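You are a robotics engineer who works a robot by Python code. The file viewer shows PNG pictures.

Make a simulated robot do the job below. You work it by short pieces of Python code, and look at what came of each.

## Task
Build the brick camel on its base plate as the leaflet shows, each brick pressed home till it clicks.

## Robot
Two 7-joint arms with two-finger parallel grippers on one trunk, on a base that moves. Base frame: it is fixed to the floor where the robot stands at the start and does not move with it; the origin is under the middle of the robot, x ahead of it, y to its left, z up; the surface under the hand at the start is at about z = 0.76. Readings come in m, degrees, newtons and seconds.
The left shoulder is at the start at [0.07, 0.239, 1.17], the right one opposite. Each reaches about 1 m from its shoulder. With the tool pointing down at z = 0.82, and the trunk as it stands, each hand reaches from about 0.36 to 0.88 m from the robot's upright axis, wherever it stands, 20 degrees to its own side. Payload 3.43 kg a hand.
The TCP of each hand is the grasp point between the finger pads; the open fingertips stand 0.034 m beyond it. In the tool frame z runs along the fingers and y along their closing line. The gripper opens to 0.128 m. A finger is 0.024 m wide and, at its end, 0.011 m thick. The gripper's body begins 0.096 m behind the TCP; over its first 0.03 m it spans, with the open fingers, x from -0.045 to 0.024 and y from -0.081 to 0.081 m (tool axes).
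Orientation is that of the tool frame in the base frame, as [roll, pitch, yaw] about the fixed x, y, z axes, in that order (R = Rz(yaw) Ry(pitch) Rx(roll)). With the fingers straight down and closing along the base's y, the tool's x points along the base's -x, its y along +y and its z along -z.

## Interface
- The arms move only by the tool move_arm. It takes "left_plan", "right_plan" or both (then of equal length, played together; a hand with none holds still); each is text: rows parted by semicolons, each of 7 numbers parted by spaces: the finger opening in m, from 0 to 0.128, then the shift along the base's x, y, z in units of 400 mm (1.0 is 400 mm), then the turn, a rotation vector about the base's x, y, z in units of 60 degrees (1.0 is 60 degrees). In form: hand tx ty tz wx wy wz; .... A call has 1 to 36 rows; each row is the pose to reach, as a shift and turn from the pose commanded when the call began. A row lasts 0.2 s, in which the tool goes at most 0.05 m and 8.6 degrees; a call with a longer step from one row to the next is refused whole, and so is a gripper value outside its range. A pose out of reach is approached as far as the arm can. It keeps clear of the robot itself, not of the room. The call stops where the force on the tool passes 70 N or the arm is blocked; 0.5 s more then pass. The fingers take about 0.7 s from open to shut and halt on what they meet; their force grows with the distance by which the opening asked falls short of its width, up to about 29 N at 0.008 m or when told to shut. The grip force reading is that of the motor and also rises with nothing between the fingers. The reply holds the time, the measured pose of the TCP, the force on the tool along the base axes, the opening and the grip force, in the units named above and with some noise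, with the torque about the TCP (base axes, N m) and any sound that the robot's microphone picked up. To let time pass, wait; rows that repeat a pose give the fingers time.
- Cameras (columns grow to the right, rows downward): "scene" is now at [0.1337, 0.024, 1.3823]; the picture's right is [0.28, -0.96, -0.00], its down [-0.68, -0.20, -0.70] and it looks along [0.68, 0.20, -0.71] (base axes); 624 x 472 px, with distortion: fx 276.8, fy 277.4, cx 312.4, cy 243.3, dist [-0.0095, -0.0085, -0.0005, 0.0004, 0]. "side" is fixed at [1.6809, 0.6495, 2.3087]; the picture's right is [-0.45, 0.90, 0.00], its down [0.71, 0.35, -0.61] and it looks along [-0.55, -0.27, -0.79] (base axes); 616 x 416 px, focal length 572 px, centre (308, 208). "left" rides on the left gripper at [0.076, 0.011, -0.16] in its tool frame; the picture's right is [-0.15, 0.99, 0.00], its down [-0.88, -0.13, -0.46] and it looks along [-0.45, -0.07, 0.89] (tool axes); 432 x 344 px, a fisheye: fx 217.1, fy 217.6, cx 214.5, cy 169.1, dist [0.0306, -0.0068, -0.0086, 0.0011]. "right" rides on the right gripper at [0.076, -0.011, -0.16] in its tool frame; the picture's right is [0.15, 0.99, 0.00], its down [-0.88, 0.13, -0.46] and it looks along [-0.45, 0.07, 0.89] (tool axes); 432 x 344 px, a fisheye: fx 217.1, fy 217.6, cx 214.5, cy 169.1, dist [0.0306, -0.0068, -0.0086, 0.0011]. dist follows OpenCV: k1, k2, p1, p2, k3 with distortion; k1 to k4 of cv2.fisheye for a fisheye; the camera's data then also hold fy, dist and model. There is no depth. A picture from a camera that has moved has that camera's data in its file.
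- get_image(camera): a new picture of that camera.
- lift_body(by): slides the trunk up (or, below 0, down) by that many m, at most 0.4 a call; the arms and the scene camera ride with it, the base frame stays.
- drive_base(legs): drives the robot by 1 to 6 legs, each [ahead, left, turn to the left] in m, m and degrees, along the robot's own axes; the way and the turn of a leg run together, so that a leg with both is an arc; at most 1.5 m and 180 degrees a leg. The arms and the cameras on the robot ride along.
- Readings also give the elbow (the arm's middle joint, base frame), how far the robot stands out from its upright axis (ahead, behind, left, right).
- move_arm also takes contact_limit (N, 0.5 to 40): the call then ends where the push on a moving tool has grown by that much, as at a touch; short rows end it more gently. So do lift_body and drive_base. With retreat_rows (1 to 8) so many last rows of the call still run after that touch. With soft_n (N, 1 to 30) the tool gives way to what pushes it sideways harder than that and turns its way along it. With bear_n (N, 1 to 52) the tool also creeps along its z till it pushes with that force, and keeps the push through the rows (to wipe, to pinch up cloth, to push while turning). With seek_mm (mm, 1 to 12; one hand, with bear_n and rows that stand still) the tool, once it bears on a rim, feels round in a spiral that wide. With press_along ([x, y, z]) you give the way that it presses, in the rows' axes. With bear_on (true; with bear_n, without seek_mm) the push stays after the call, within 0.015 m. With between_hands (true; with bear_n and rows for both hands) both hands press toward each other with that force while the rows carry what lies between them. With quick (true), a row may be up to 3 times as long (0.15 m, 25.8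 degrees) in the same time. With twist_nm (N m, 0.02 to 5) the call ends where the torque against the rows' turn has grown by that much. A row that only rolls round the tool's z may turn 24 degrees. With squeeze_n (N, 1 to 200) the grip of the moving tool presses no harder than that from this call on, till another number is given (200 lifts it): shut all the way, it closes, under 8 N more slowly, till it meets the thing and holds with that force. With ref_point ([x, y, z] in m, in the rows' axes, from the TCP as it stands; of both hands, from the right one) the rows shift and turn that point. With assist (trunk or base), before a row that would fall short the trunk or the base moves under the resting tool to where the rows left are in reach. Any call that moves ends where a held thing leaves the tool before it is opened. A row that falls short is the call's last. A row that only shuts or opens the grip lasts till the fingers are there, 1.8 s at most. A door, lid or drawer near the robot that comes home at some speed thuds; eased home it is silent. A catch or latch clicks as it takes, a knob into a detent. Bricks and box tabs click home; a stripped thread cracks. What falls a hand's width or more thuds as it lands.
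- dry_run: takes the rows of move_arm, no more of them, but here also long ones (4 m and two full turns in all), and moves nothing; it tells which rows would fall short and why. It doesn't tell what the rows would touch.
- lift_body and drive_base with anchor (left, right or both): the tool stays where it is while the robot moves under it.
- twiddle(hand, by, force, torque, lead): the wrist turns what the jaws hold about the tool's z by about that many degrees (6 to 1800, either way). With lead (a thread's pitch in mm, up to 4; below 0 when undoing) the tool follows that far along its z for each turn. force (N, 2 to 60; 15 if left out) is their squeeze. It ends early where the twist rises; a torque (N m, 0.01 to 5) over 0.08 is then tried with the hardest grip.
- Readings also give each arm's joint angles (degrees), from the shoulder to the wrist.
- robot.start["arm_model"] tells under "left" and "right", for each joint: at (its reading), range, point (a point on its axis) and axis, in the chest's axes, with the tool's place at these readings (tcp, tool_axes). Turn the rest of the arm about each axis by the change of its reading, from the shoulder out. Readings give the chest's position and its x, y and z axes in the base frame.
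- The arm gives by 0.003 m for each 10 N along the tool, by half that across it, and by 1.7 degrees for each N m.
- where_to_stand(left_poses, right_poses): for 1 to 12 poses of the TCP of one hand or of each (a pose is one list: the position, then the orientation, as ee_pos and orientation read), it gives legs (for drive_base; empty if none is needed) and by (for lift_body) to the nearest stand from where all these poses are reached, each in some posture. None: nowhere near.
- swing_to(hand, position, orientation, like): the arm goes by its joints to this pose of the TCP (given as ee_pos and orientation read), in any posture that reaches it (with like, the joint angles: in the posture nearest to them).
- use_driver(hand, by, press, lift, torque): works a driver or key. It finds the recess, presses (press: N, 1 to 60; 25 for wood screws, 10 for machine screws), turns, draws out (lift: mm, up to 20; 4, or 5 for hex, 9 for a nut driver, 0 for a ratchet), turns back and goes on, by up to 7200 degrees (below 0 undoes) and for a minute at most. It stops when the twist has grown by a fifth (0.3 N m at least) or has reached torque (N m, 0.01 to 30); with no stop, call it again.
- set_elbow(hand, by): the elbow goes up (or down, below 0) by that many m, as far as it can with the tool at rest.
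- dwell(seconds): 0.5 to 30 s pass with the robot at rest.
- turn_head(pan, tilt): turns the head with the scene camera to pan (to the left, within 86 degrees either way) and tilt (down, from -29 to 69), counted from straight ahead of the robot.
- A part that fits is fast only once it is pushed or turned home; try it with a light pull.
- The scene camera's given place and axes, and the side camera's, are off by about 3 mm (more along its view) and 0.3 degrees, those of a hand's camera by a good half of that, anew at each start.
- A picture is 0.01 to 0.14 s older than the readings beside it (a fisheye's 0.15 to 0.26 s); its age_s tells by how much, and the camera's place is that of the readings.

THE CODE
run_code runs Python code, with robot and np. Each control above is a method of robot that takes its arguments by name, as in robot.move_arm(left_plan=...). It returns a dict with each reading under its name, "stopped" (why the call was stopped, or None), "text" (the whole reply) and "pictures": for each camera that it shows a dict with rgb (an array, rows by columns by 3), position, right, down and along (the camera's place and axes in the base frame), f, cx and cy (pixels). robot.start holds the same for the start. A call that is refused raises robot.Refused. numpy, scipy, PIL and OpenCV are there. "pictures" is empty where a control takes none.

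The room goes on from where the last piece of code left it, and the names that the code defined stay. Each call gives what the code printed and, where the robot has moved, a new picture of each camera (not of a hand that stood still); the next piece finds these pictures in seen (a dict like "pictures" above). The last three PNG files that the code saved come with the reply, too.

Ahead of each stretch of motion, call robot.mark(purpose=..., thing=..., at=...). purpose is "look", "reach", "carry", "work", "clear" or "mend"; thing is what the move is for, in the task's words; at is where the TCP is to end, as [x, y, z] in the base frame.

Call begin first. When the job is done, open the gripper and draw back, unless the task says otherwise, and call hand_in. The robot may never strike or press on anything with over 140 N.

Request:
begin()

```text
The code runs in /workdir/runs/start0.
clock: 0.0
left_ee_pos: [0.5242, 0.2969, 1.0424]
left_orientation: [-179.9, -0.2, -180.0]
left_contact_force: [0.6, 0.3, -0.3]
left_wrist_torque: [0.02, 0.0, 0.04]
left_opening: 0.1281
left_finger_force: 0.0
left_joint angles: [83.4, 52.6, -62.2, 116.4, -83.5, 111.9, -115.9]
left_elbow: [0.3509, 0.5637, 1.1544]
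right_ee_pos: [0.5179, -0.0705, 1.082]
right_orientation: [-179.9, -0.1, 180.0]
right_contact_force: [-0.7, 0.4, 0.4]
right_wrist_torque: [-0.01, 0.01, 0.04]
right_opening: 0.128
right_finger_force: 0.0
right_joint angles: [104.3, 26.5, -84.2, 110.3, -73.8, 96.8, -94.5]
right_elbow: [0.453, -0.3989, 1.2733]
trunk travel left (down, up): [-0.65, 0.29]
robot x, y, heading: [-0.0014, 0.0003, -0.2]
stands out: [0.577, 0.299, 0.645, 0.467]
chest position: [0.0051, 0.0006, 1.1691]
chest axes: [[1.0, 0.0, -0.0041], [0.0, 1.0, -0.0009], [0.0041, 0.0009, 1.0]]
head pan, tilt: [16.3, 45.0]
at 0 s; pictures: scene, right, left, side
```

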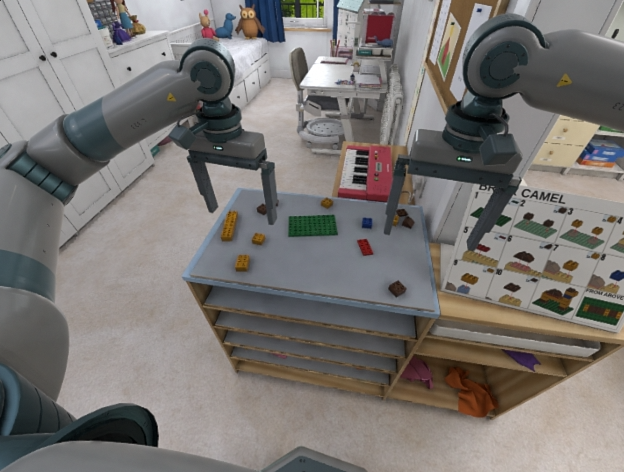

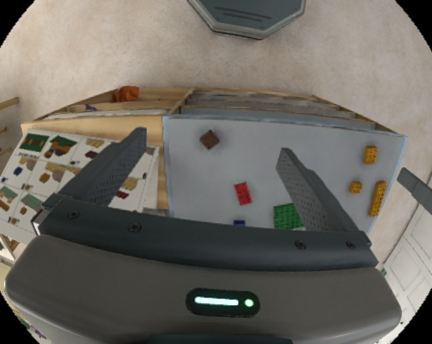

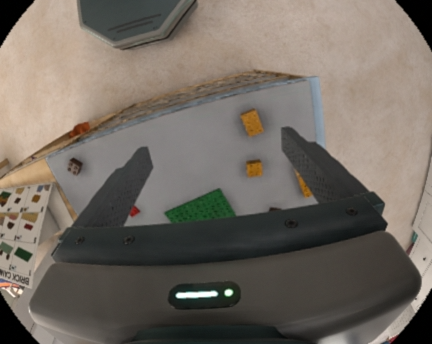

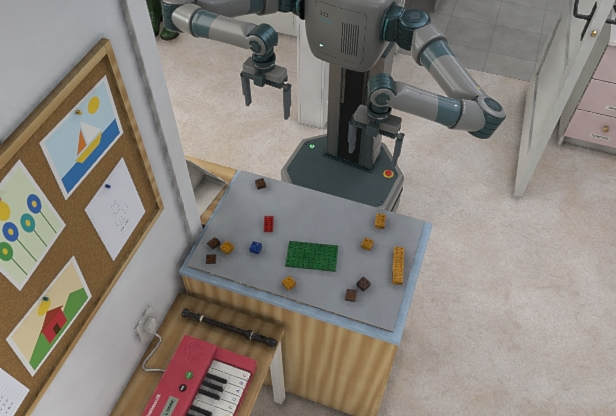

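```python
from PIL import Image
import cv2, os
print(robot.start.keys())
P=robot.start['pictures']
for k,v in P.items():
    print(k,{a:(b if a!='rgb' else b.shape) for a,b in v.items()})
def crop(img,box,s,name):
    im=Image.fromarray(img).crop(box)
    im=im.resize((int(im.width*s),int(im.height*s)),Image.LANCZOS)
    im.save(name)
crop(P['scene']['rgb'],(430,170,624,340),6,'a.png')
crop(P['scene']['rgb'],(170,170,450,330),5,'b.png')
crop(P['side']['rgb'],(170,160,440,350),5,'c.png')
print(robot.start['arm_model'])
print(os.getcwd())
```

```text
dict_keys(['stopped', 'text', 'clock', 'left_ee_pos', 'left_orientation', 'left_contact_force', 'left_wrist_torque', 'left_opening', 'left_finger_force', 'left_joint angles', 'left_elbow', 'right_ee_pos', 'right_orientation', 'right_contact_force', 'right_wrist_torque', 'right_opening', 'right_finger_force', 'right_joint angles', 'right_elbow', 'trunk travel left (down, up)', 'robot x, y, heading', 'stands out', 'chest position', 'chest axes', 'head pan, tilt', 'pictures', 'arm_model'])
scene {'position': array([0.1337, 0.024 , 1.3823]), 'right': array([ 2.811e-01, -9.597e-01, -3.000e-04]), 'down': array([-0.682 , -0.1995, -0.7037]), 'along': array([ 0.6752,  0.198 , -0.7105]), 'f': 276.8, 'cx': 312.4, 'cy': 243.3, 'fy': 277.4, 'dist': array([-0.0095, -0.0085, -0.0005,  0.0004,  0.    ]), 'model': 'radial', 'age_s': 0.041, 'rgb': (472, 624, 3)}
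right {'position': array([ 0.4408, -0.083 ,  1.2405]), 'right': array([-0.1456,  0.9893, -0.0017]), 'down': array([0.8807, 0.1304, 0.4554]), 'along': array([ 0.4508,  0.0649, -0.8903]), 'f': 217.1, 'cx': 214.5, 'cy': 169.1, 'fy': 217.6, 'dist': array([ 0.0306, -0.0068, -0.0086,  0.0011]), 'model': 'fisheye', 'age_s': 0.204, 'rgb': (344, 432, 3)}
left {'position': array([0.4471, 0.307 , 1.2023]), 'right': array([ 1.448e-01,  9.894e-01, -8.000e-04]), 'down': array([ 0.8803, -0.1284,  0.4568]), 'along': array([ 0.4519, -0.0669, -0.8896]), 'f': 217.1, 'cx': 214.5, 'cy': 169.1, 'fy': 217.6, 'dist': array([ 0.0306, -0.0068, -0.0086,  0.0011]), 'model': 'fisheye', 'age_s': 0.21, 'rgb': (344, 432, 3)}
side {'position': array([1.6809, 0.6495, 2.3087]), 'right': array([-0.4454,  0.8953,  0.    ]), 'down': array([ 0.7096,  0.353 , -0.6098]), 'along': array([-0.5459, -0.2716, -0.7926]), 'f': 571.5, 'cx': 308.0, 'cy': 208.0, 'age_s': 0.023, 'rgb': (416, 616, 3)}
{'left': {'at': [83.36, 52.56, -62.18, 116.42, -83.52, 111.87, -115.86], 'range': [[-66.0, 170.0], [-23.0, 147.0], [-147.0, 147.0], [2.0, 144.0], [-164.0, 164.0], [-115.0, 115.0], [-172.0, 172.0]], 'point': [[0.0652, 0.1623, 0.0008], [0.0652, 0.2384, 0.0008], [0.1428, 0.3405, -0.0078], [0.3485, 0.561, -0.0153], [0.4204, 0.4865, 0.0287], [0.5126, 0.2953, 0.1144], [0.513, 0.2954, 0.0594]], 'axis': [[0.0, -1.0, -0.0009], [0.1115, -0.0009, 0.9938], [-0.6042, -0.794, 0.0671], [0.2696, -0.2829, -0.9205], [-0.4027, 0.8352, -0.3746], [0.8996, 0.4367, 0.0067], [-0.007, -0.0009, 1.0]], 'slides': [False, False, False, False, False, False, False], 'tcp': [0.5142, 0.2955, -0.1216], 'tool_axes': [[-1.0, -0.0007, -0.007], [-0.0007, 1.0, 0.0009], [0.007, 0.0009, -1.0]]}, 'right': {'at': [104.31, 26.46, -84.18, 110.34, -73.82, 96.76, -94.51],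 'range': [[-66.0, 170.0], [-23.0, 147.0], [-147.0, 147.0], [2.0, 144.0], [-164.0, 164.0], [-115.0, 115.0], [-172.0, 172.0]], 'point': [[0.0652, -0.1643, 0.0005], [0.0652, -0.2405, 0.0004], [0.1765, -0.2978, 0.0293], [0.4496, -0.4024, 0.1035], [0.489, -0.2993, 0.1255], [0.5067, -0.0727, 0.1528], [0.5071, -0.0727, 0.0978]], 'axis': [[0.0, -1.0, -0.0009], [0.2512, 0.0008, -0.9679], [0.8665, -0.4458, 0.2245], [-0.2936, -0.0915, 0.9515], [0.0773, 0.9899, 0.1191], [-0.9969, 0.0787, -0.0073], [0.0073, 0.0008, -1.0]], 'slides': [False, False, False, False, False, False, False], 'tcp': [0.5084, -0.0725, -0.0832], 'tool_axes': [[-1.0, 0.0001, -0.0073], [0.0001, 1.0, 0.0008], [0.0073, 0.0008, -1.0]]}}
/workdir/runs/start0
at 0 s; pictures: a.png, b.png, c.png
```

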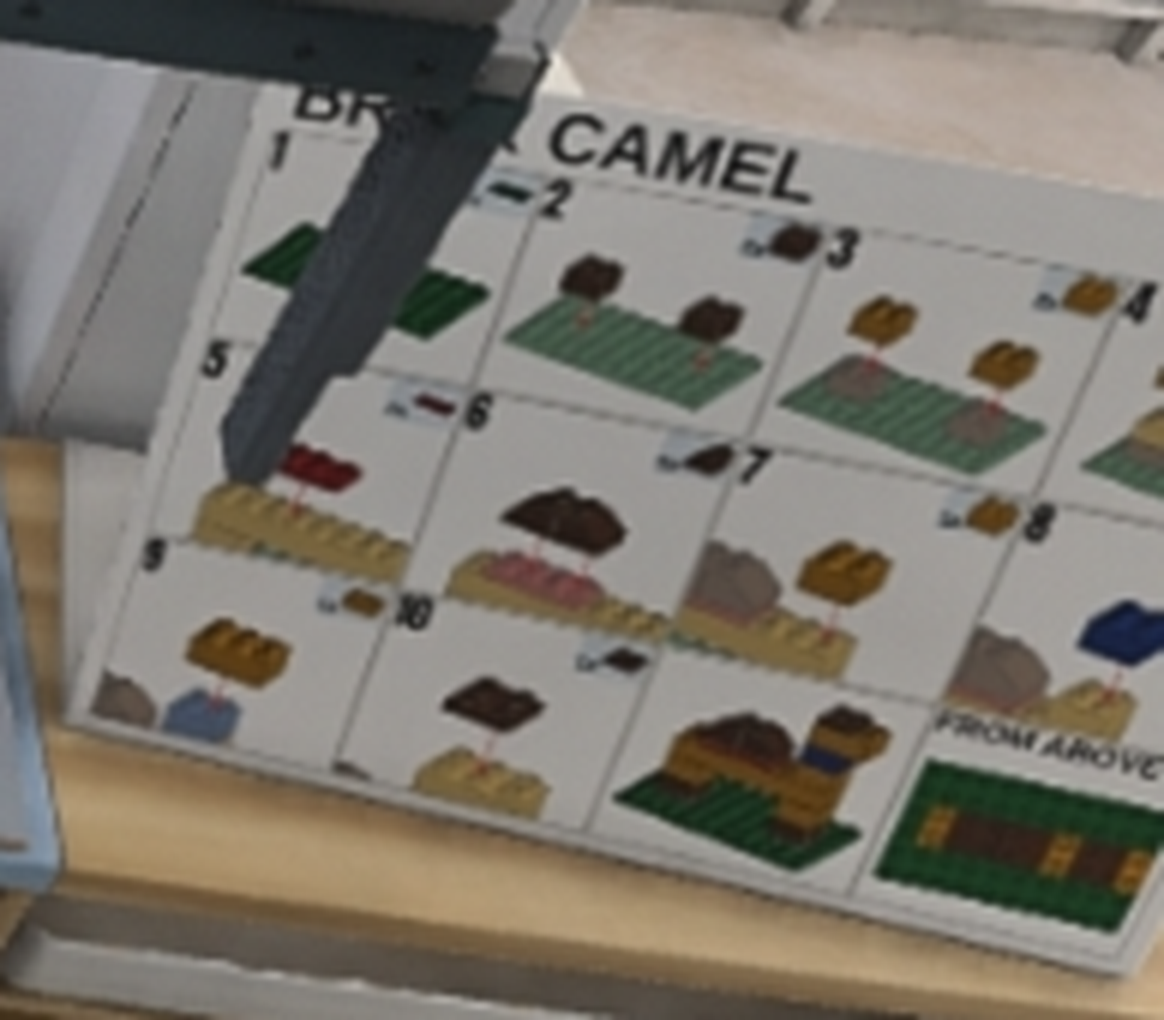

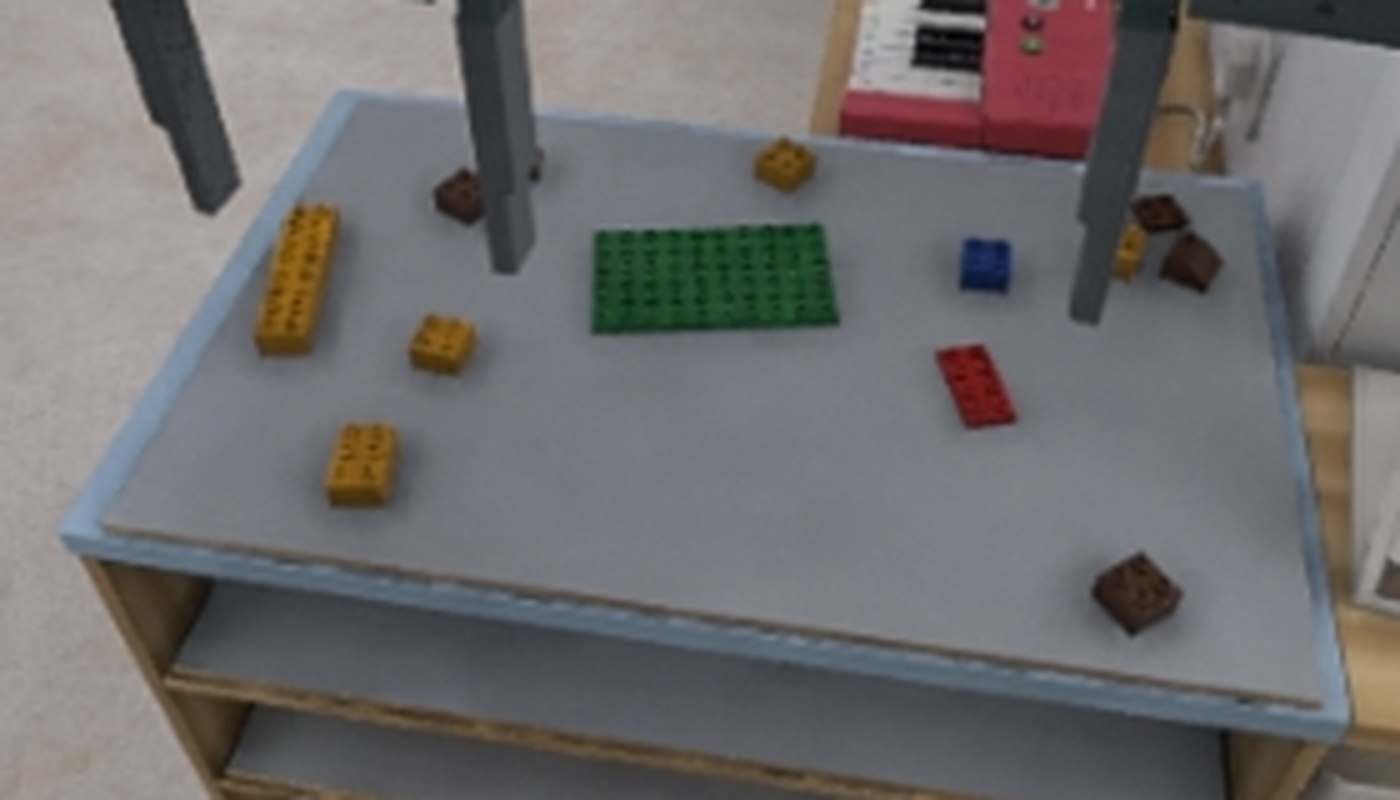

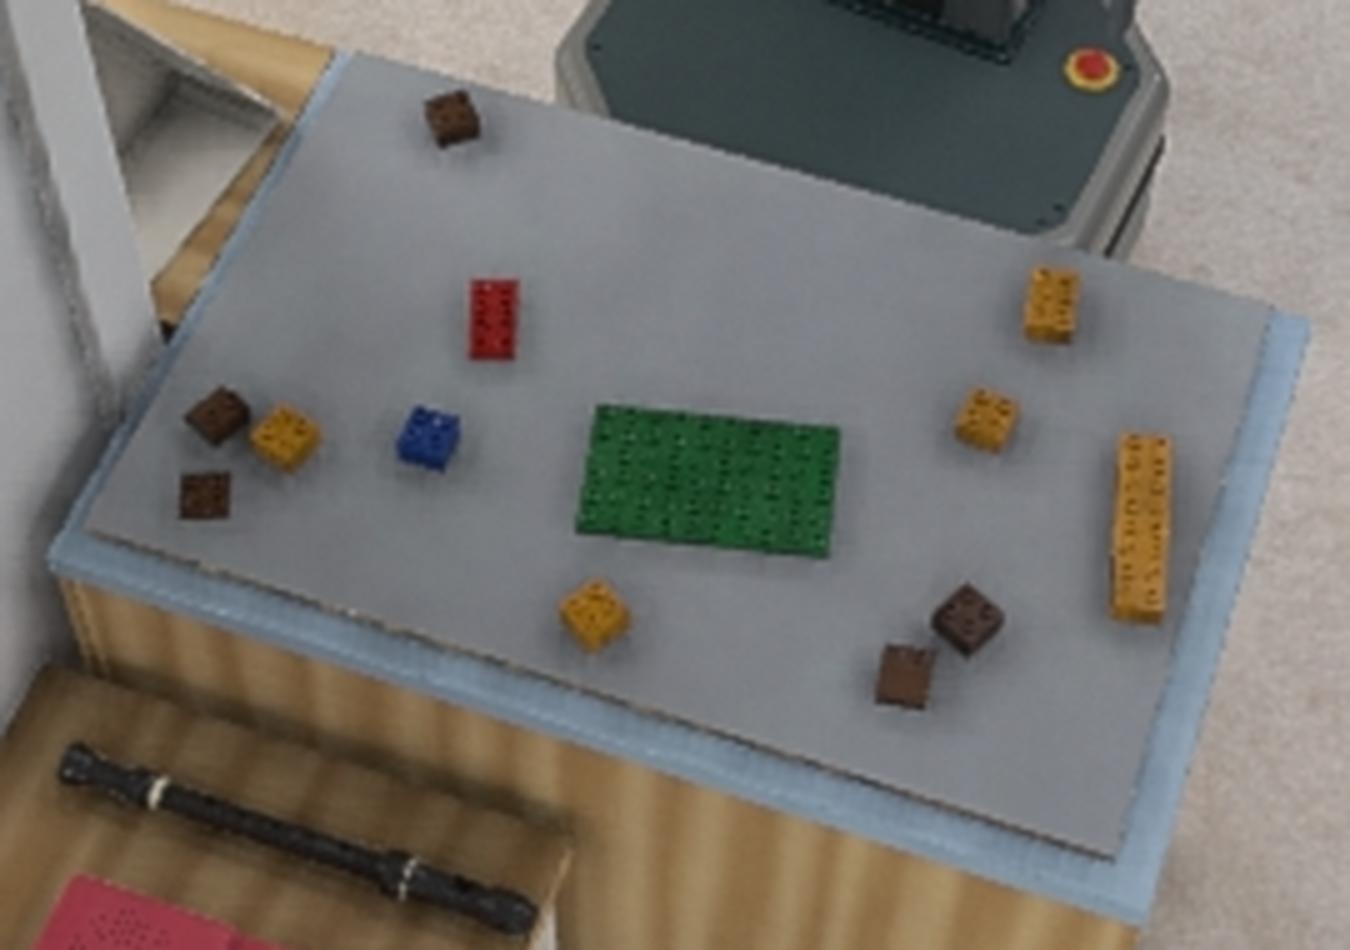

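```python
from scipy.spatial.transform import Rotation as Rot
from scipy.optimize import least_squares
np.set_printoptions(precision=4,suppress=True,linewidth=160)
def camR(c):
    R=np.array([c['right'],c['down'],c['along']],float)
    u,s,vt=np.linalg.svd(R); return u@vt
def K(c): return np.array([[c['f'],0,c['cx']],[0,c.get('fy',c['f']),c['cy']],[0,0,1.]])
def proj(c,X):
    X=np.atleast_2d(np.array(X,float)); Y=(X-c['position'])@camR(c).T
    m=c.get('model')
    if m=='fisheye':
        r=np.hypot(Y[:,0],Y[:,1]); th=np.arctan2(r,Y[:,2]); k=c['dist']
        td=th*(1+k[0]*th**2+k[1]*th**4+k[2]*th**6+k[3]*th**8)
        s=td/np.maximum(r,1e-12); x=Y[:,0]*s; y=Y[:,1]*s
    else:
        x=Y[:,0]/Y[:,2]; y=Y[:,1]/Y[:,2]
        if m=='radial':
            k1,k2,p1,p2,k3=c['dist']; r2=x*x+y*y; d=1+k1*r2+k2*r2**2+k3*r2**3
            x,y=x*d+2*p1*x*y+p2*(r2+2*x*x), y*d+p1*(r2+2*y*y)+2*p2*x*y
    return np.c_[c['f']*x+c['cx'],c.get('fy',c['f'])*y+c['cy']]
def ray(c,uv):
    p=np.array(uv,float).reshape(-1,1,2); m=c.get('model')
    if m=='fisheye': q=cv2.fisheye.undistortPoints(p,K(c),np.array(c['dist'],float))
    elif m=='radial': q=cv2.undistortPoints(p,K(c),np.array(c['dist'],float))
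    else: q=cv2.undistortPoints(p,K(c),None)
    q=q.reshape(-1,2); d=np.c_[q,np.ones(len(q))]@camR(c)
    return d/np.linalg.norm(d,axis=1,keepdims=True)
def onz(c,uv,z):
    d=ray(c,uv); t=(z-c['position'][2])/d[:,2]; return c['position']+d*t[:,None]
def tri(obs):
    A=np.zeros((3,3));b=np.zeros(3)
    for c,uv in obs:
        d=ray(c,uv)[0]; M=np.eye(3)-np.outer(d,d); A+=M;b+=M@c['position']
    X=np.linalg.solve(A,b)
    return X,[ (proj(c,X)[0]-uv).round(1) for c,uv in obs]
sc=lambda x,y:(170+x/5-.5,170+y/5-.5)
sd=lambda x,y:(170+x/5-.5,160+y/5-.5)
pairs={'pl1':((596,232),(829,553)),'pl2':((823,225),(577,530)),'pl3':((838,320),(598,406)),'pl4':((592,329),(839,428)),
'red':((975,385),(494,318)),'blue':((986,256),(430,430)),'brownnear':((1137,583),(452,112)),'y23':((362,453),(1053,296)),'y22L':((442,335),(988,414)),'y28':((298,272),(1143,520)),'y22far':((785,158),(595,608)),
'mat1':((100,523),(1276,305)),'mat2':((1322,703),(352,55))}
for k,(a,b) in pairs.items():
    print(k,*tri([(P['scene'],sc(*a)),(P['side'],sd(*b))]))
crop(P['right']['rgb'],(0,100,200,290),6,'a.png')
crop(P['left']['rgb'],(0,150,100,310),6,'b.png')
```

```text
pl1 [0.8089 0.3082 0.7792] [array([-0.7,  0. ]), array([-0.7, -0. ])]
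pl2 [0.8623 0.1607 0.7773] [array([-0.2,  0. ]), array([-0.2, -0. ])]
pl3 [0.7729 0.1294 0.7772] [array([-0.,  0.]), array([-0., -0.])]
pl4 [0.7198 0.2766 0.7785] [array([-0.,  0.]), array([-0., -0.])]
red [0.7408 0.0358 0.7769] [array([ 0.3, -0. ]), array([0.3, 0.1])]
blue [0.8452 0.0471 0.7911] [array([ 0.1, -0. ]), array([0.1, 0. ])]
brownnear [ 0.6077 -0.0689  0.7912] [array([ 0.8, -0.1]), array([0.5, 0.2])]
y23 [0.5724 0.3618 0.794 ] [array([-0.5,  0. ]), array([-0.5,  0. ])]
y22L [0.6761 0.3595 0.7912] [array([-0.4,  0. ]), array([-0.4,  0. ])]
y28 [0.7059 0.476  0.7889] [array([-0.7, -0. ]), array([-0.7,  0.1])]
y22far [0.9131 0.2006 0.7893] [array([-0.1,  0. ]), array([-0.1, -0. ])]
mat1 [0.499  0.4929 0.773 ] [array([-1.1,  0. ]), array([-0.8,  0.2])]
mat2 [ 0.5771 -0.169   0.7682] [array([ 1.2, -0.1]), array([0.7, 0.4])]
at 0 s; pictures: a.png, b.png
```

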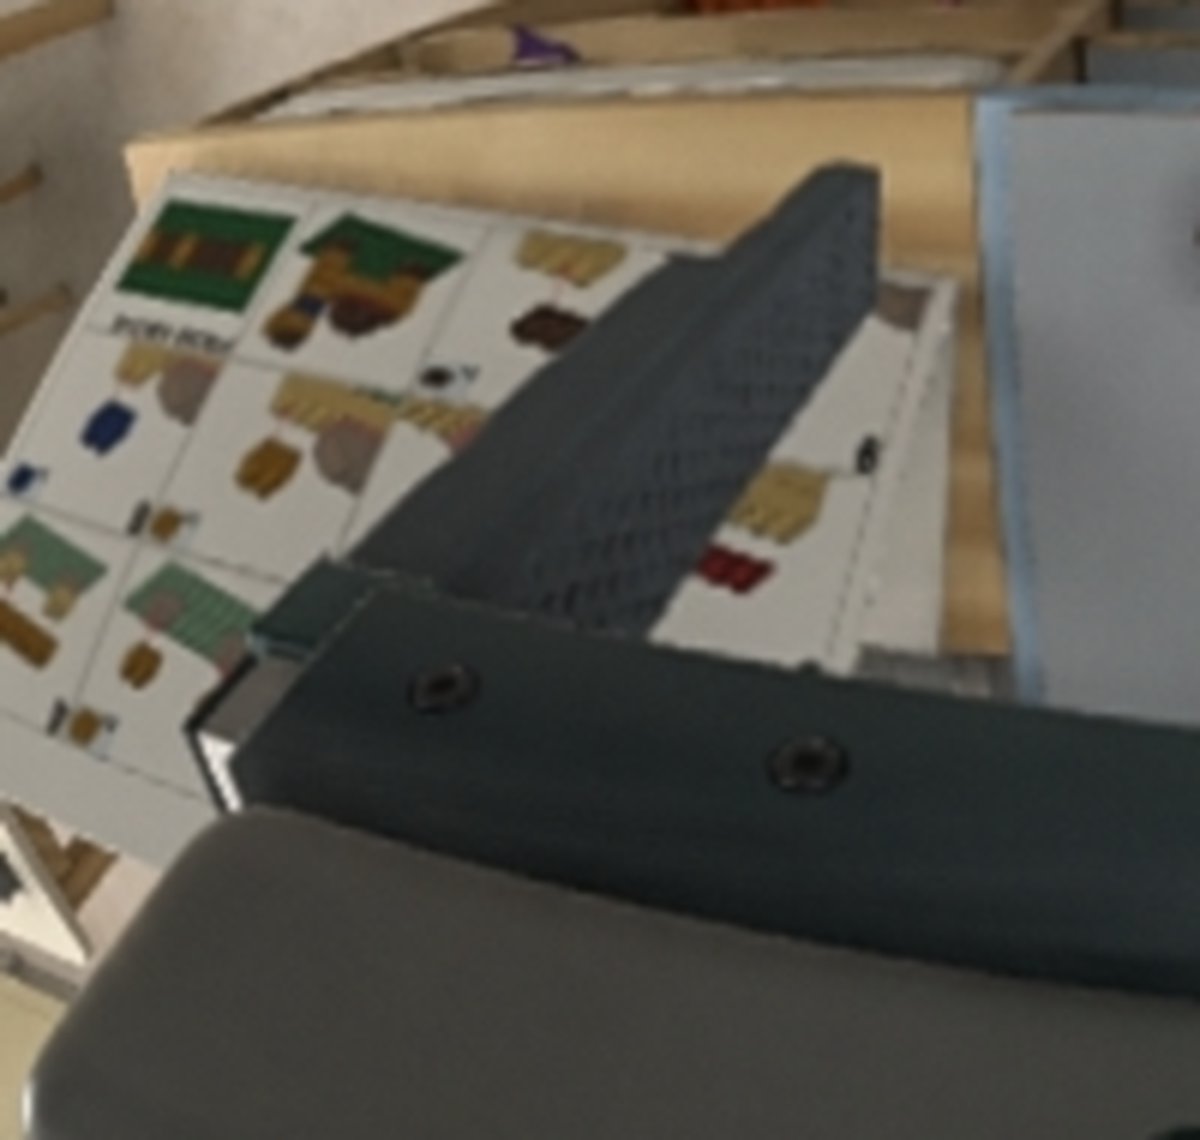

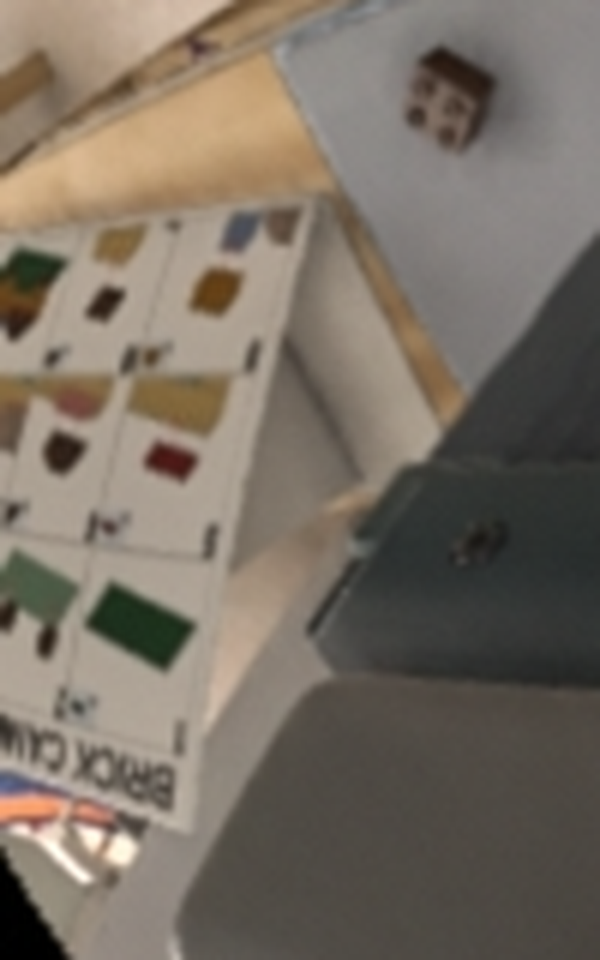

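```python
s6=lambda x,y:(430+x/6-.5,170+y/6-.5)
r6=lambda x,y:(x/6-.5,100+y/6-.5)
l6=lambda x,y:(x/6-.5,150+y/6-.5)
BL=tri([(P['scene'],s6(68,722)),(P['right'],r6(955,278)),(P['left'],l6(318,198))]);print(BL)
BR=tri([(P['scene'],s6(1130,975)),(P['right'],r6(170,172))]);print(BR)
TL=tri([(P['scene'],s6(255,88)),(P['left'],l6(190,830))]);print(TL)
import inspect
print([m for m in dir(robot) if not m.startswith('_')])
```

```text
(array([ 0.6406, -0.1855,  0.7712]), [array([0.7, 0.9]), array([0.9, 1.6]), array([-0.4, -0.4])])
(array([ 0.6199, -0.5819,  0.7869]), [array([ 0.3, -0.1]), array([ 0.2, -0.1])])
(array([ 0.781 , -0.1817,  1.0221]), [array([ 0.8, -3.2]), array([ 0.1, -2.9])])
['Refused', 'start']
at 0 s; pictures: none, as the robot has not moved
```

```python
def grab(cam,n=8):
    ims=[];c=None
    for i in range(n):
        r=robot.get_image(camera=cam); c=r['pictures'][cam]; ims.append(c['rgb'].astype(np.float32))
    c=dict(c); c['avg']=np.mean(ims,0); c['rgb']=np.clip(c['avg']+.5,0,255).astype(np.uint8); c['sd']=np.std(ims,0).mean()
    return c
S0=grab('scene',12); print(S0['sd'], S0['position'])
def rectify(c,O,U,V,w,h,res,interp=cv2.INTER_CUBIC):
    # image of plane O+u*U+v*V
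    nu,nv=int(w/res),int(h/res)
    u,v=np.meshgrid((np.arange(nu)+.5)*res,(np.arange(nv)+.5)*res)
    X=O+u.reshape(-1,1)*U+v.reshape(-1,1)*V
    p=proj(c,X).astype(np.float32).reshape(nv,nu,2)
    src=c.get('avg',c['rgb'].astype(np.float32))
    return cv2.remap(src,p[...,0],p[...,1],interp)
def save(a,name,gain=1.0,gamma=1.0):
    a=np.clip(a*gain/255,0,1)**gamma*255
    Image.fromarray(a.astype(np.uint8)).save(name)
U=BR[0]-BL[0]; U[2]=0; U/=np.linalg.norm(U); V=BL[0]-TL[0]; V-=U*(U@V); Lh=np.linalg.norm(V); V/=Lh
LO=BL[0]-V*Lh-U*0.01-V*0.01
a=rectify(S0,LO,U,V,0.43,0.32,0.0003,cv2.INTER_LANCZOS4); save(a,'a.png',1.3,0.8)
print(robot.get_image(camera='scene')['text'])
```

```text
0.7200678 [0.1337 0.024  1.3823]
taken
at 0 s; pictures: a.png
```

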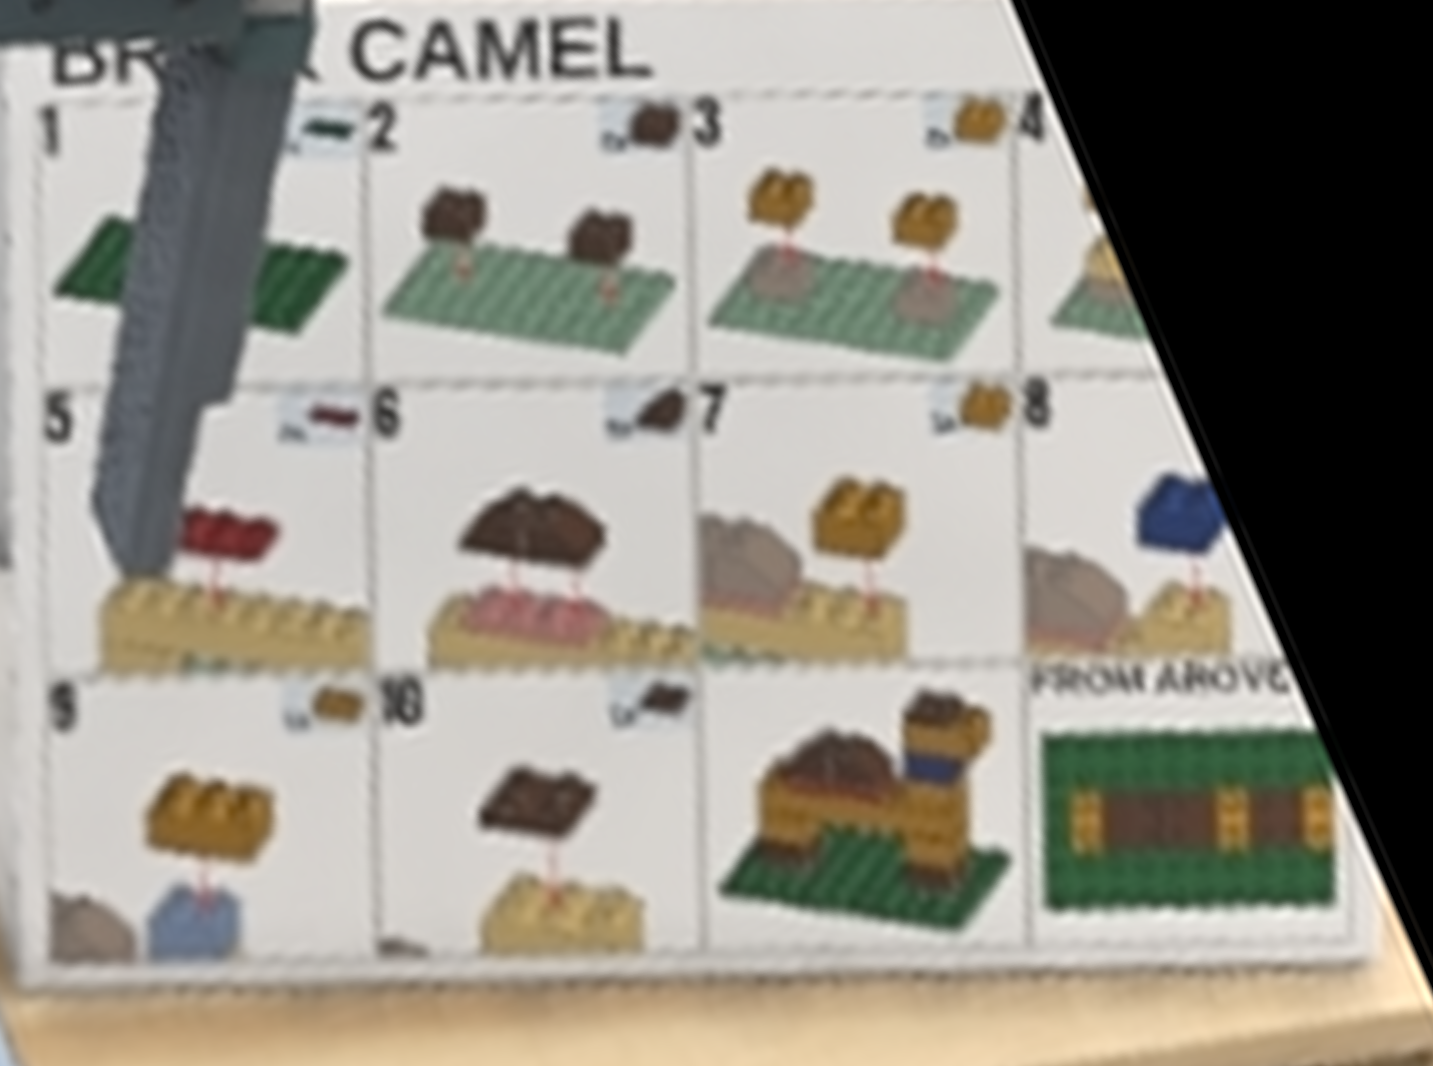

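```python
D0=grab('side',12); R0=grab('right',8); L0=grab('left',8)
def topdown(c,x0,x1,y0,y1,z,res):
    # image: up = +x, left = +y
    return rectify(c,np.array([x1,y1,z]),np.array([0,-1.,0]),np.array([-1.,0,0]),y1-y0,x1-x0,res)
a=topdown(D0,0.45,1.05,-0.25,0.58,0.791,0.0006); save(a,'a.png',1.2,0.8)
a=topdown(S0,0.45,1.05,-0.25,0.58,0.791,0.0006); save(a,'b.png',1.2,0.8)
a=rectify(R0,LO,U,V,0.45,0.32,0.0004,cv2.INTER_LANCZOS4); save(a,'c.png',1.4,0.8)
print(D0['sd'],R0['sd'],L0['sd'])
```

```text
0.7275194 3.8947632 3.8907568
at 0 s; pictures: a.png, b.png, c.png
```

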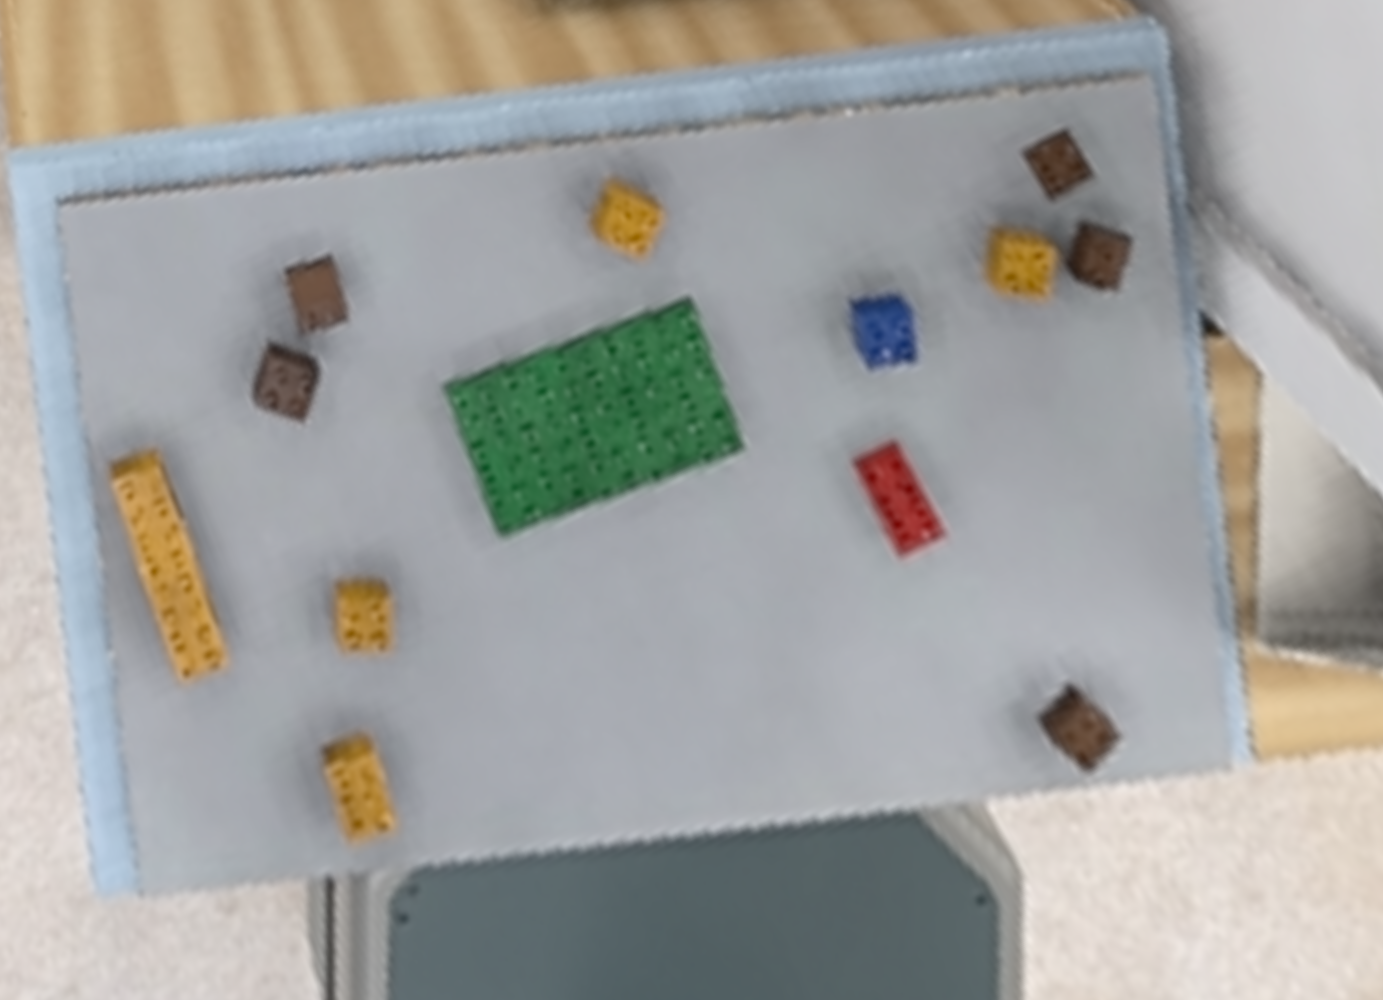

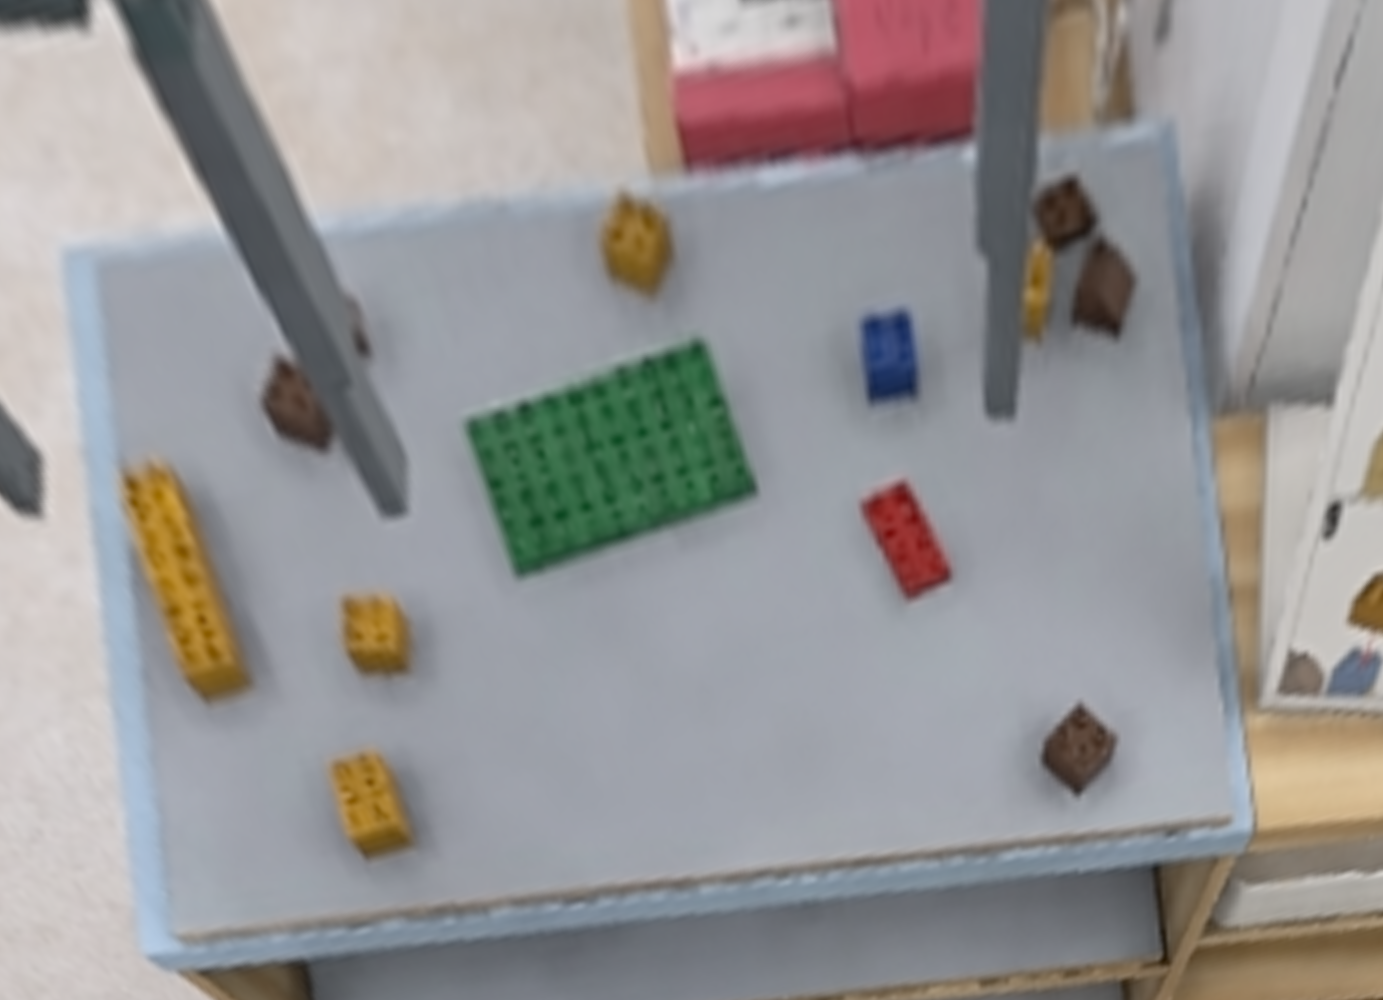

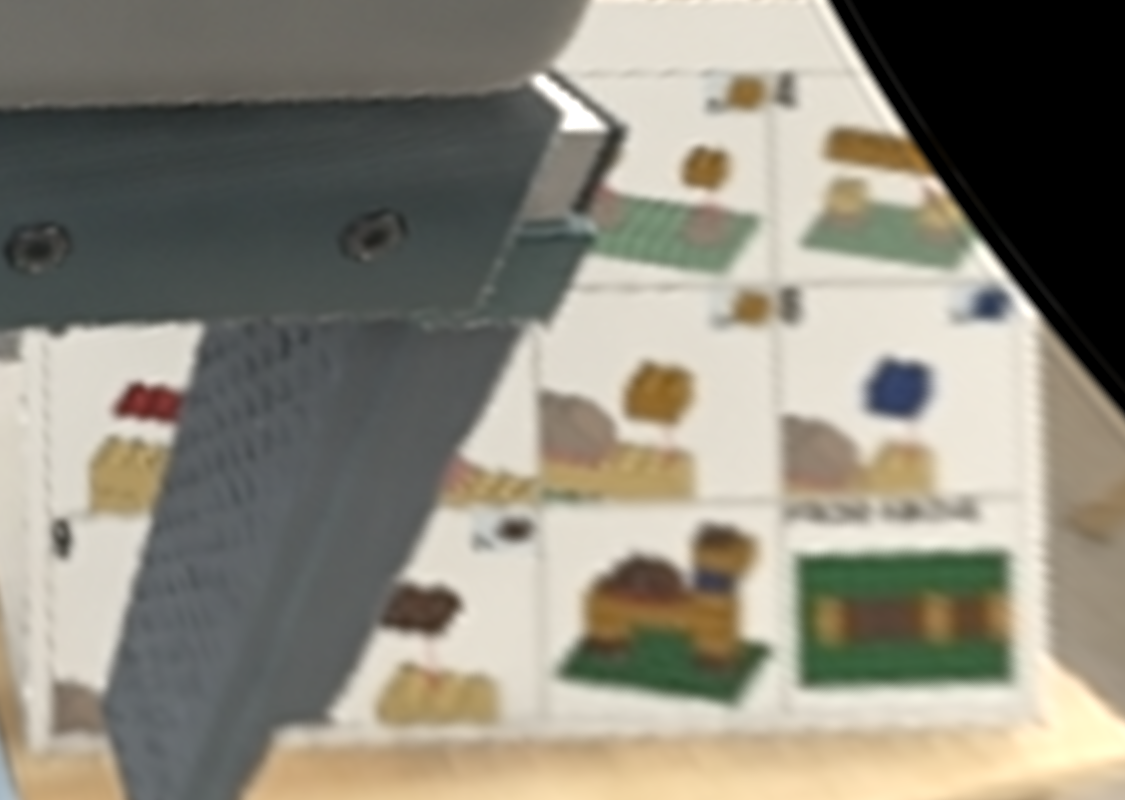

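```python
crop(S0['rgb'],(340,0,560,300),4,'a.png')
crop(D0['rgb'],(0,0,300,416),3,'b.png')
```

```text
at 0 s; pictures: a.png, b.png
```

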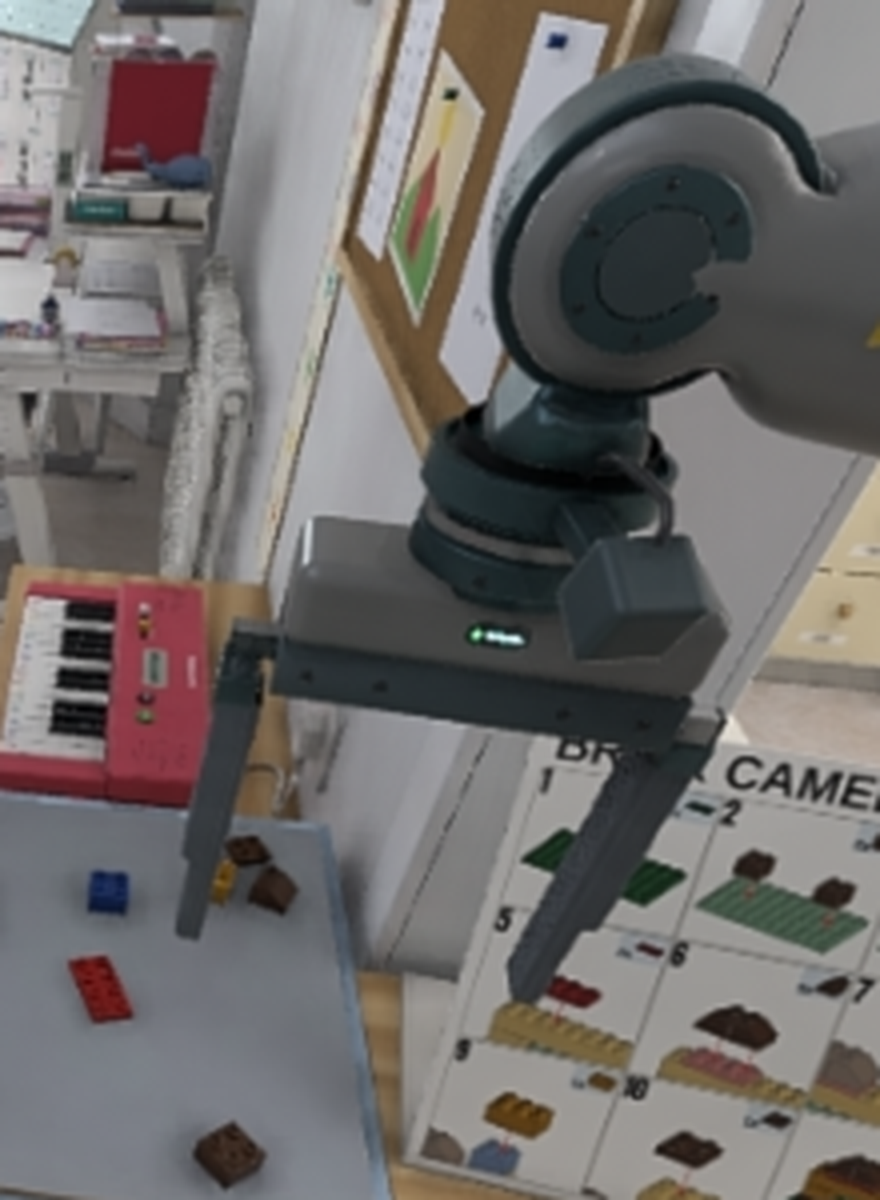

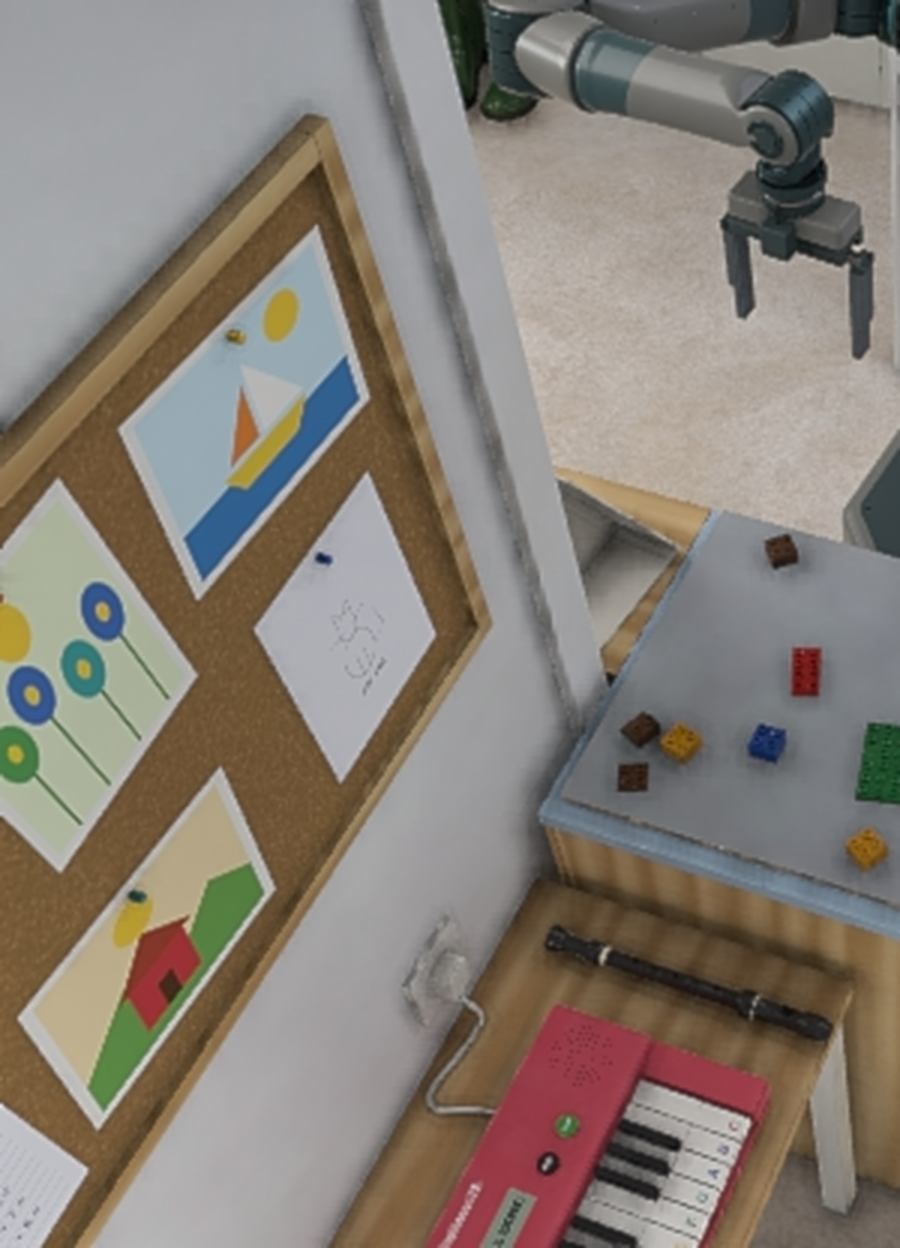

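```python
s4=lambda x,y:(340+x/4-.5,y/4-.5)
d3=lambda x,y:(x/3-.5,y/3-.5)
print('pin blue',tri([(S0,s4(556,41)),(D0,d3(323,559))]))
print('pin green',tri([(S0,s4(451,93)),(D0,d3(136,896))]))
print('paper corner',tri([(S0,s4(441,355)),(D0,d3(340,782))]))
print('paper corner top',tri([(S0,s4(606,27)),(D0,d3(369,472))]))
print('house corner',tri([(S0,s4(417,325)),(D0,d3(275,887))]))
print('table corner',tri([(S0,s4(328,826)),(D0,d3(541,812))]))
# vertical casing edges: rays' azimuth in each camera
def vline(c,pts):
    d=ray(c,pts); 
    return c['position'][:2],d[:,:2]/np.linalg.norm(d[:,:2],axis=1,keepdims=True)
for nm,c,p in [('side outer',D0,[d3(440,10),d3(607,680)]),('side inner',D0,[d3(380,10),d3(583,715)]),('scene a',S0,[s4(365,965),s4(440,735),s4(750,30)]),('scene b',S0,[s4(388,962),s4(488,732),s4(800,5)]),('scene c',S0,[s4(690,10),s4(405,730)])]:
    o,d=vline(c,p); print(nm,o,np.degrees(np.arctan2(d[:,1],d[:,0])))
def isect(o1,a1,o2,a2):
    d1=np.array([np.cos(np.radians(a1)),np.sin(np.radians(a1))]);d2=np.array([np.cos(np.radians(a2)),np.sin(np.radians(a2))])
    t=np.linalg.solve(np.c_[d1,-d2],o2-o1); return o1+d1*t[0]
print(onz(D0,[d3(490,622)],1.1), onz(S0,[s4(365,965)],0.76))
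```

```text
pin blue (array([ 1.1388, -0.1297,  1.3081]), [array([ 0.5, -0.3]), array([0.4, 0.4])])
pin green (array([ 1.408 , -0.0996,  1.2489]), [array([-0.,  0.]), array([-0., -0.])])
paper corner (array([ 1.2117, -0.1279,  1.0993]), [array([-0.,  0.]), array([-0., -0.])])
paper corner top (array([ 1.06  , -0.1428,  1.322 ]), [array([ 0.6, -0.4]), array([0.4, 0.4])])
house corner (array([ 1.3125, -0.1148,  1.0948]), [array([-0.,  0.]), array([-0., -0.])])
table corner (array([ 1.017 , -0.1312,  0.7628]), [array([ 0.1, -0. ]), array([0.1, 0.1])])
side outer [1.6809 0.6495] [-135.9799 -135.9199]
side inner [1.6809 0.6495] [-133.9657 -134.1849]
scene a [0.1337 0.024 ] [-14.7516 -13.7348 -14.6946]
scene b [0.1337 0.024 ] [-15.9026 -15.8181 -15.8889]
scene c [0.1337 0.024 ] [-12.6267 -12.0263]
[[ 1.0176 -0.1138  1.1   ]] [[ 0.8422 -0.1626  0.76  ]]
at 0 s; pictures: none, as the robot has not moved
```

```python
print('casing near corner',isect(D0['position'][:2],-135.95,S0['position'][:2],-14.3))
print('casing far',isect(D0['position'][:2],-134.3,S0['position'][:2],-12.3))
# rough brick list from side top-down picture
def td(px,py): return np.array([1.05-py*0.0006,0.58-px*0.0006])
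for k,p in dict(brL=(285,390),slL=(315,293),y28=(168,572),yL=(363,620),y23=(360,795),yF=(628,225),blue=(887,338),red=(899,499),yR=(1025,268),slR=(1100,258),plB=(1058,163),brN=(1083,733)).items(): print(k,td(*p))
# base extents
print(onz(D0,[(170+560/5,160+80/5),(170+1165/5,160+90/5),(170+1075/5,160+250/5)],0.25))
print(robot.start['text'])
```

```text
casing near corner [ 0.8465 -0.1577]
casing far [ 0.9061 -0.1444]
brL [0.816 0.409]
slL [0.8742 0.391 ]
y28 [0.7068 0.4792]
yL [0.678  0.3622]
y23 [0.573 0.364]
yF [0.915  0.2032]
blue [0.8472 0.0478]
red [0.7506 0.0406]
yR [ 0.8892 -0.035 ]
slR [ 0.8952 -0.08  ]
plB [ 0.9522 -0.0548]
brN [ 0.6102 -0.0698]
[[ 0.1462 -0.252   0.25  ]
 [-0.0981  0.267   0.25  ]
 [ 0.1176  0.2616  0.25  ]]
clock: 0.0
left_ee_pos: [0.5242, 0.2969, 1.0424]
left_orientation: [-179.9, -0.2, -180.0]
left_contact_force: [0.6, 0.3, -0.3]
left_wrist_torque: [0.02, 0.0, 0.04]
left_opening: 0.1281
left_finger_force: 0.0
left_joint angles: [83.4, 52.6, -62.2, 116.4, -83.5, 111.9, -115.9]
left_elbow: [0.3509, 0.5637, 1.1544]
right_ee_pos: [0.5179, -0.0705, 1.082]
right_orientation: [-179.9, -0.1, 180.0]
right_contact_force: [-0.7, 0.4, 0.4]
right_wrist_torque: [-0.01, 0.01, 0.04]
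right_opening: 0.128
right_finger_force: 0.0
right_joint angles: [104.3, 26.5, -84.2, 110.3, -73.8, 96.8, -94.5]
right_elbow: [0.453, -0.3989, 1.2733]
trunk travel left (down, up): [-0.65, 0.29]
robot x, y, heading: [-0.0014, 0.0003, -0.2]
stands out: [0.577, 0.299, 0.645, 0.467]
chest position: [0.0051, 0.0006, 1.1691]
chest axes: [[1.0, 0.0, -0.0041], [0.0, 1.0, -0.0009], [0.0041, 0.0009, 1.0]]
head pan, tilt: [16.3, 45.0]
at 0 s; pictures: none, as the robot has not moved
```

```python
def zoom(c,X,half,s):
    p=proj(c,X)[0]; src=c.get('avg',c['rgb'].astype(np.float32))
    M=np.array([[1/s,0,p[0]-half],[0,1/s,p[1]-half]],np.float32)
    return cv2.warpAffine(src,M,(int(2*half*s),int(2*half*s)),flags=cv2.INTER_LANCZOS4|cv2.WARP_INVERSE_MAP)
a=np.vstack([np.hstack([zoom(D0,[0.91,-0.06,0.785],22,14),zoom(S0,[0.91,-0.06,0.785],22,14)]),np.hstack([zoom(D0,[0.85,0.40,0.785],22,14),zoom(S0,[0.85,0.40,0.785],22,14)])])
save(a,'a.png',1.4,0.65)
```

```text
at 0 s; pictures: a.png
```

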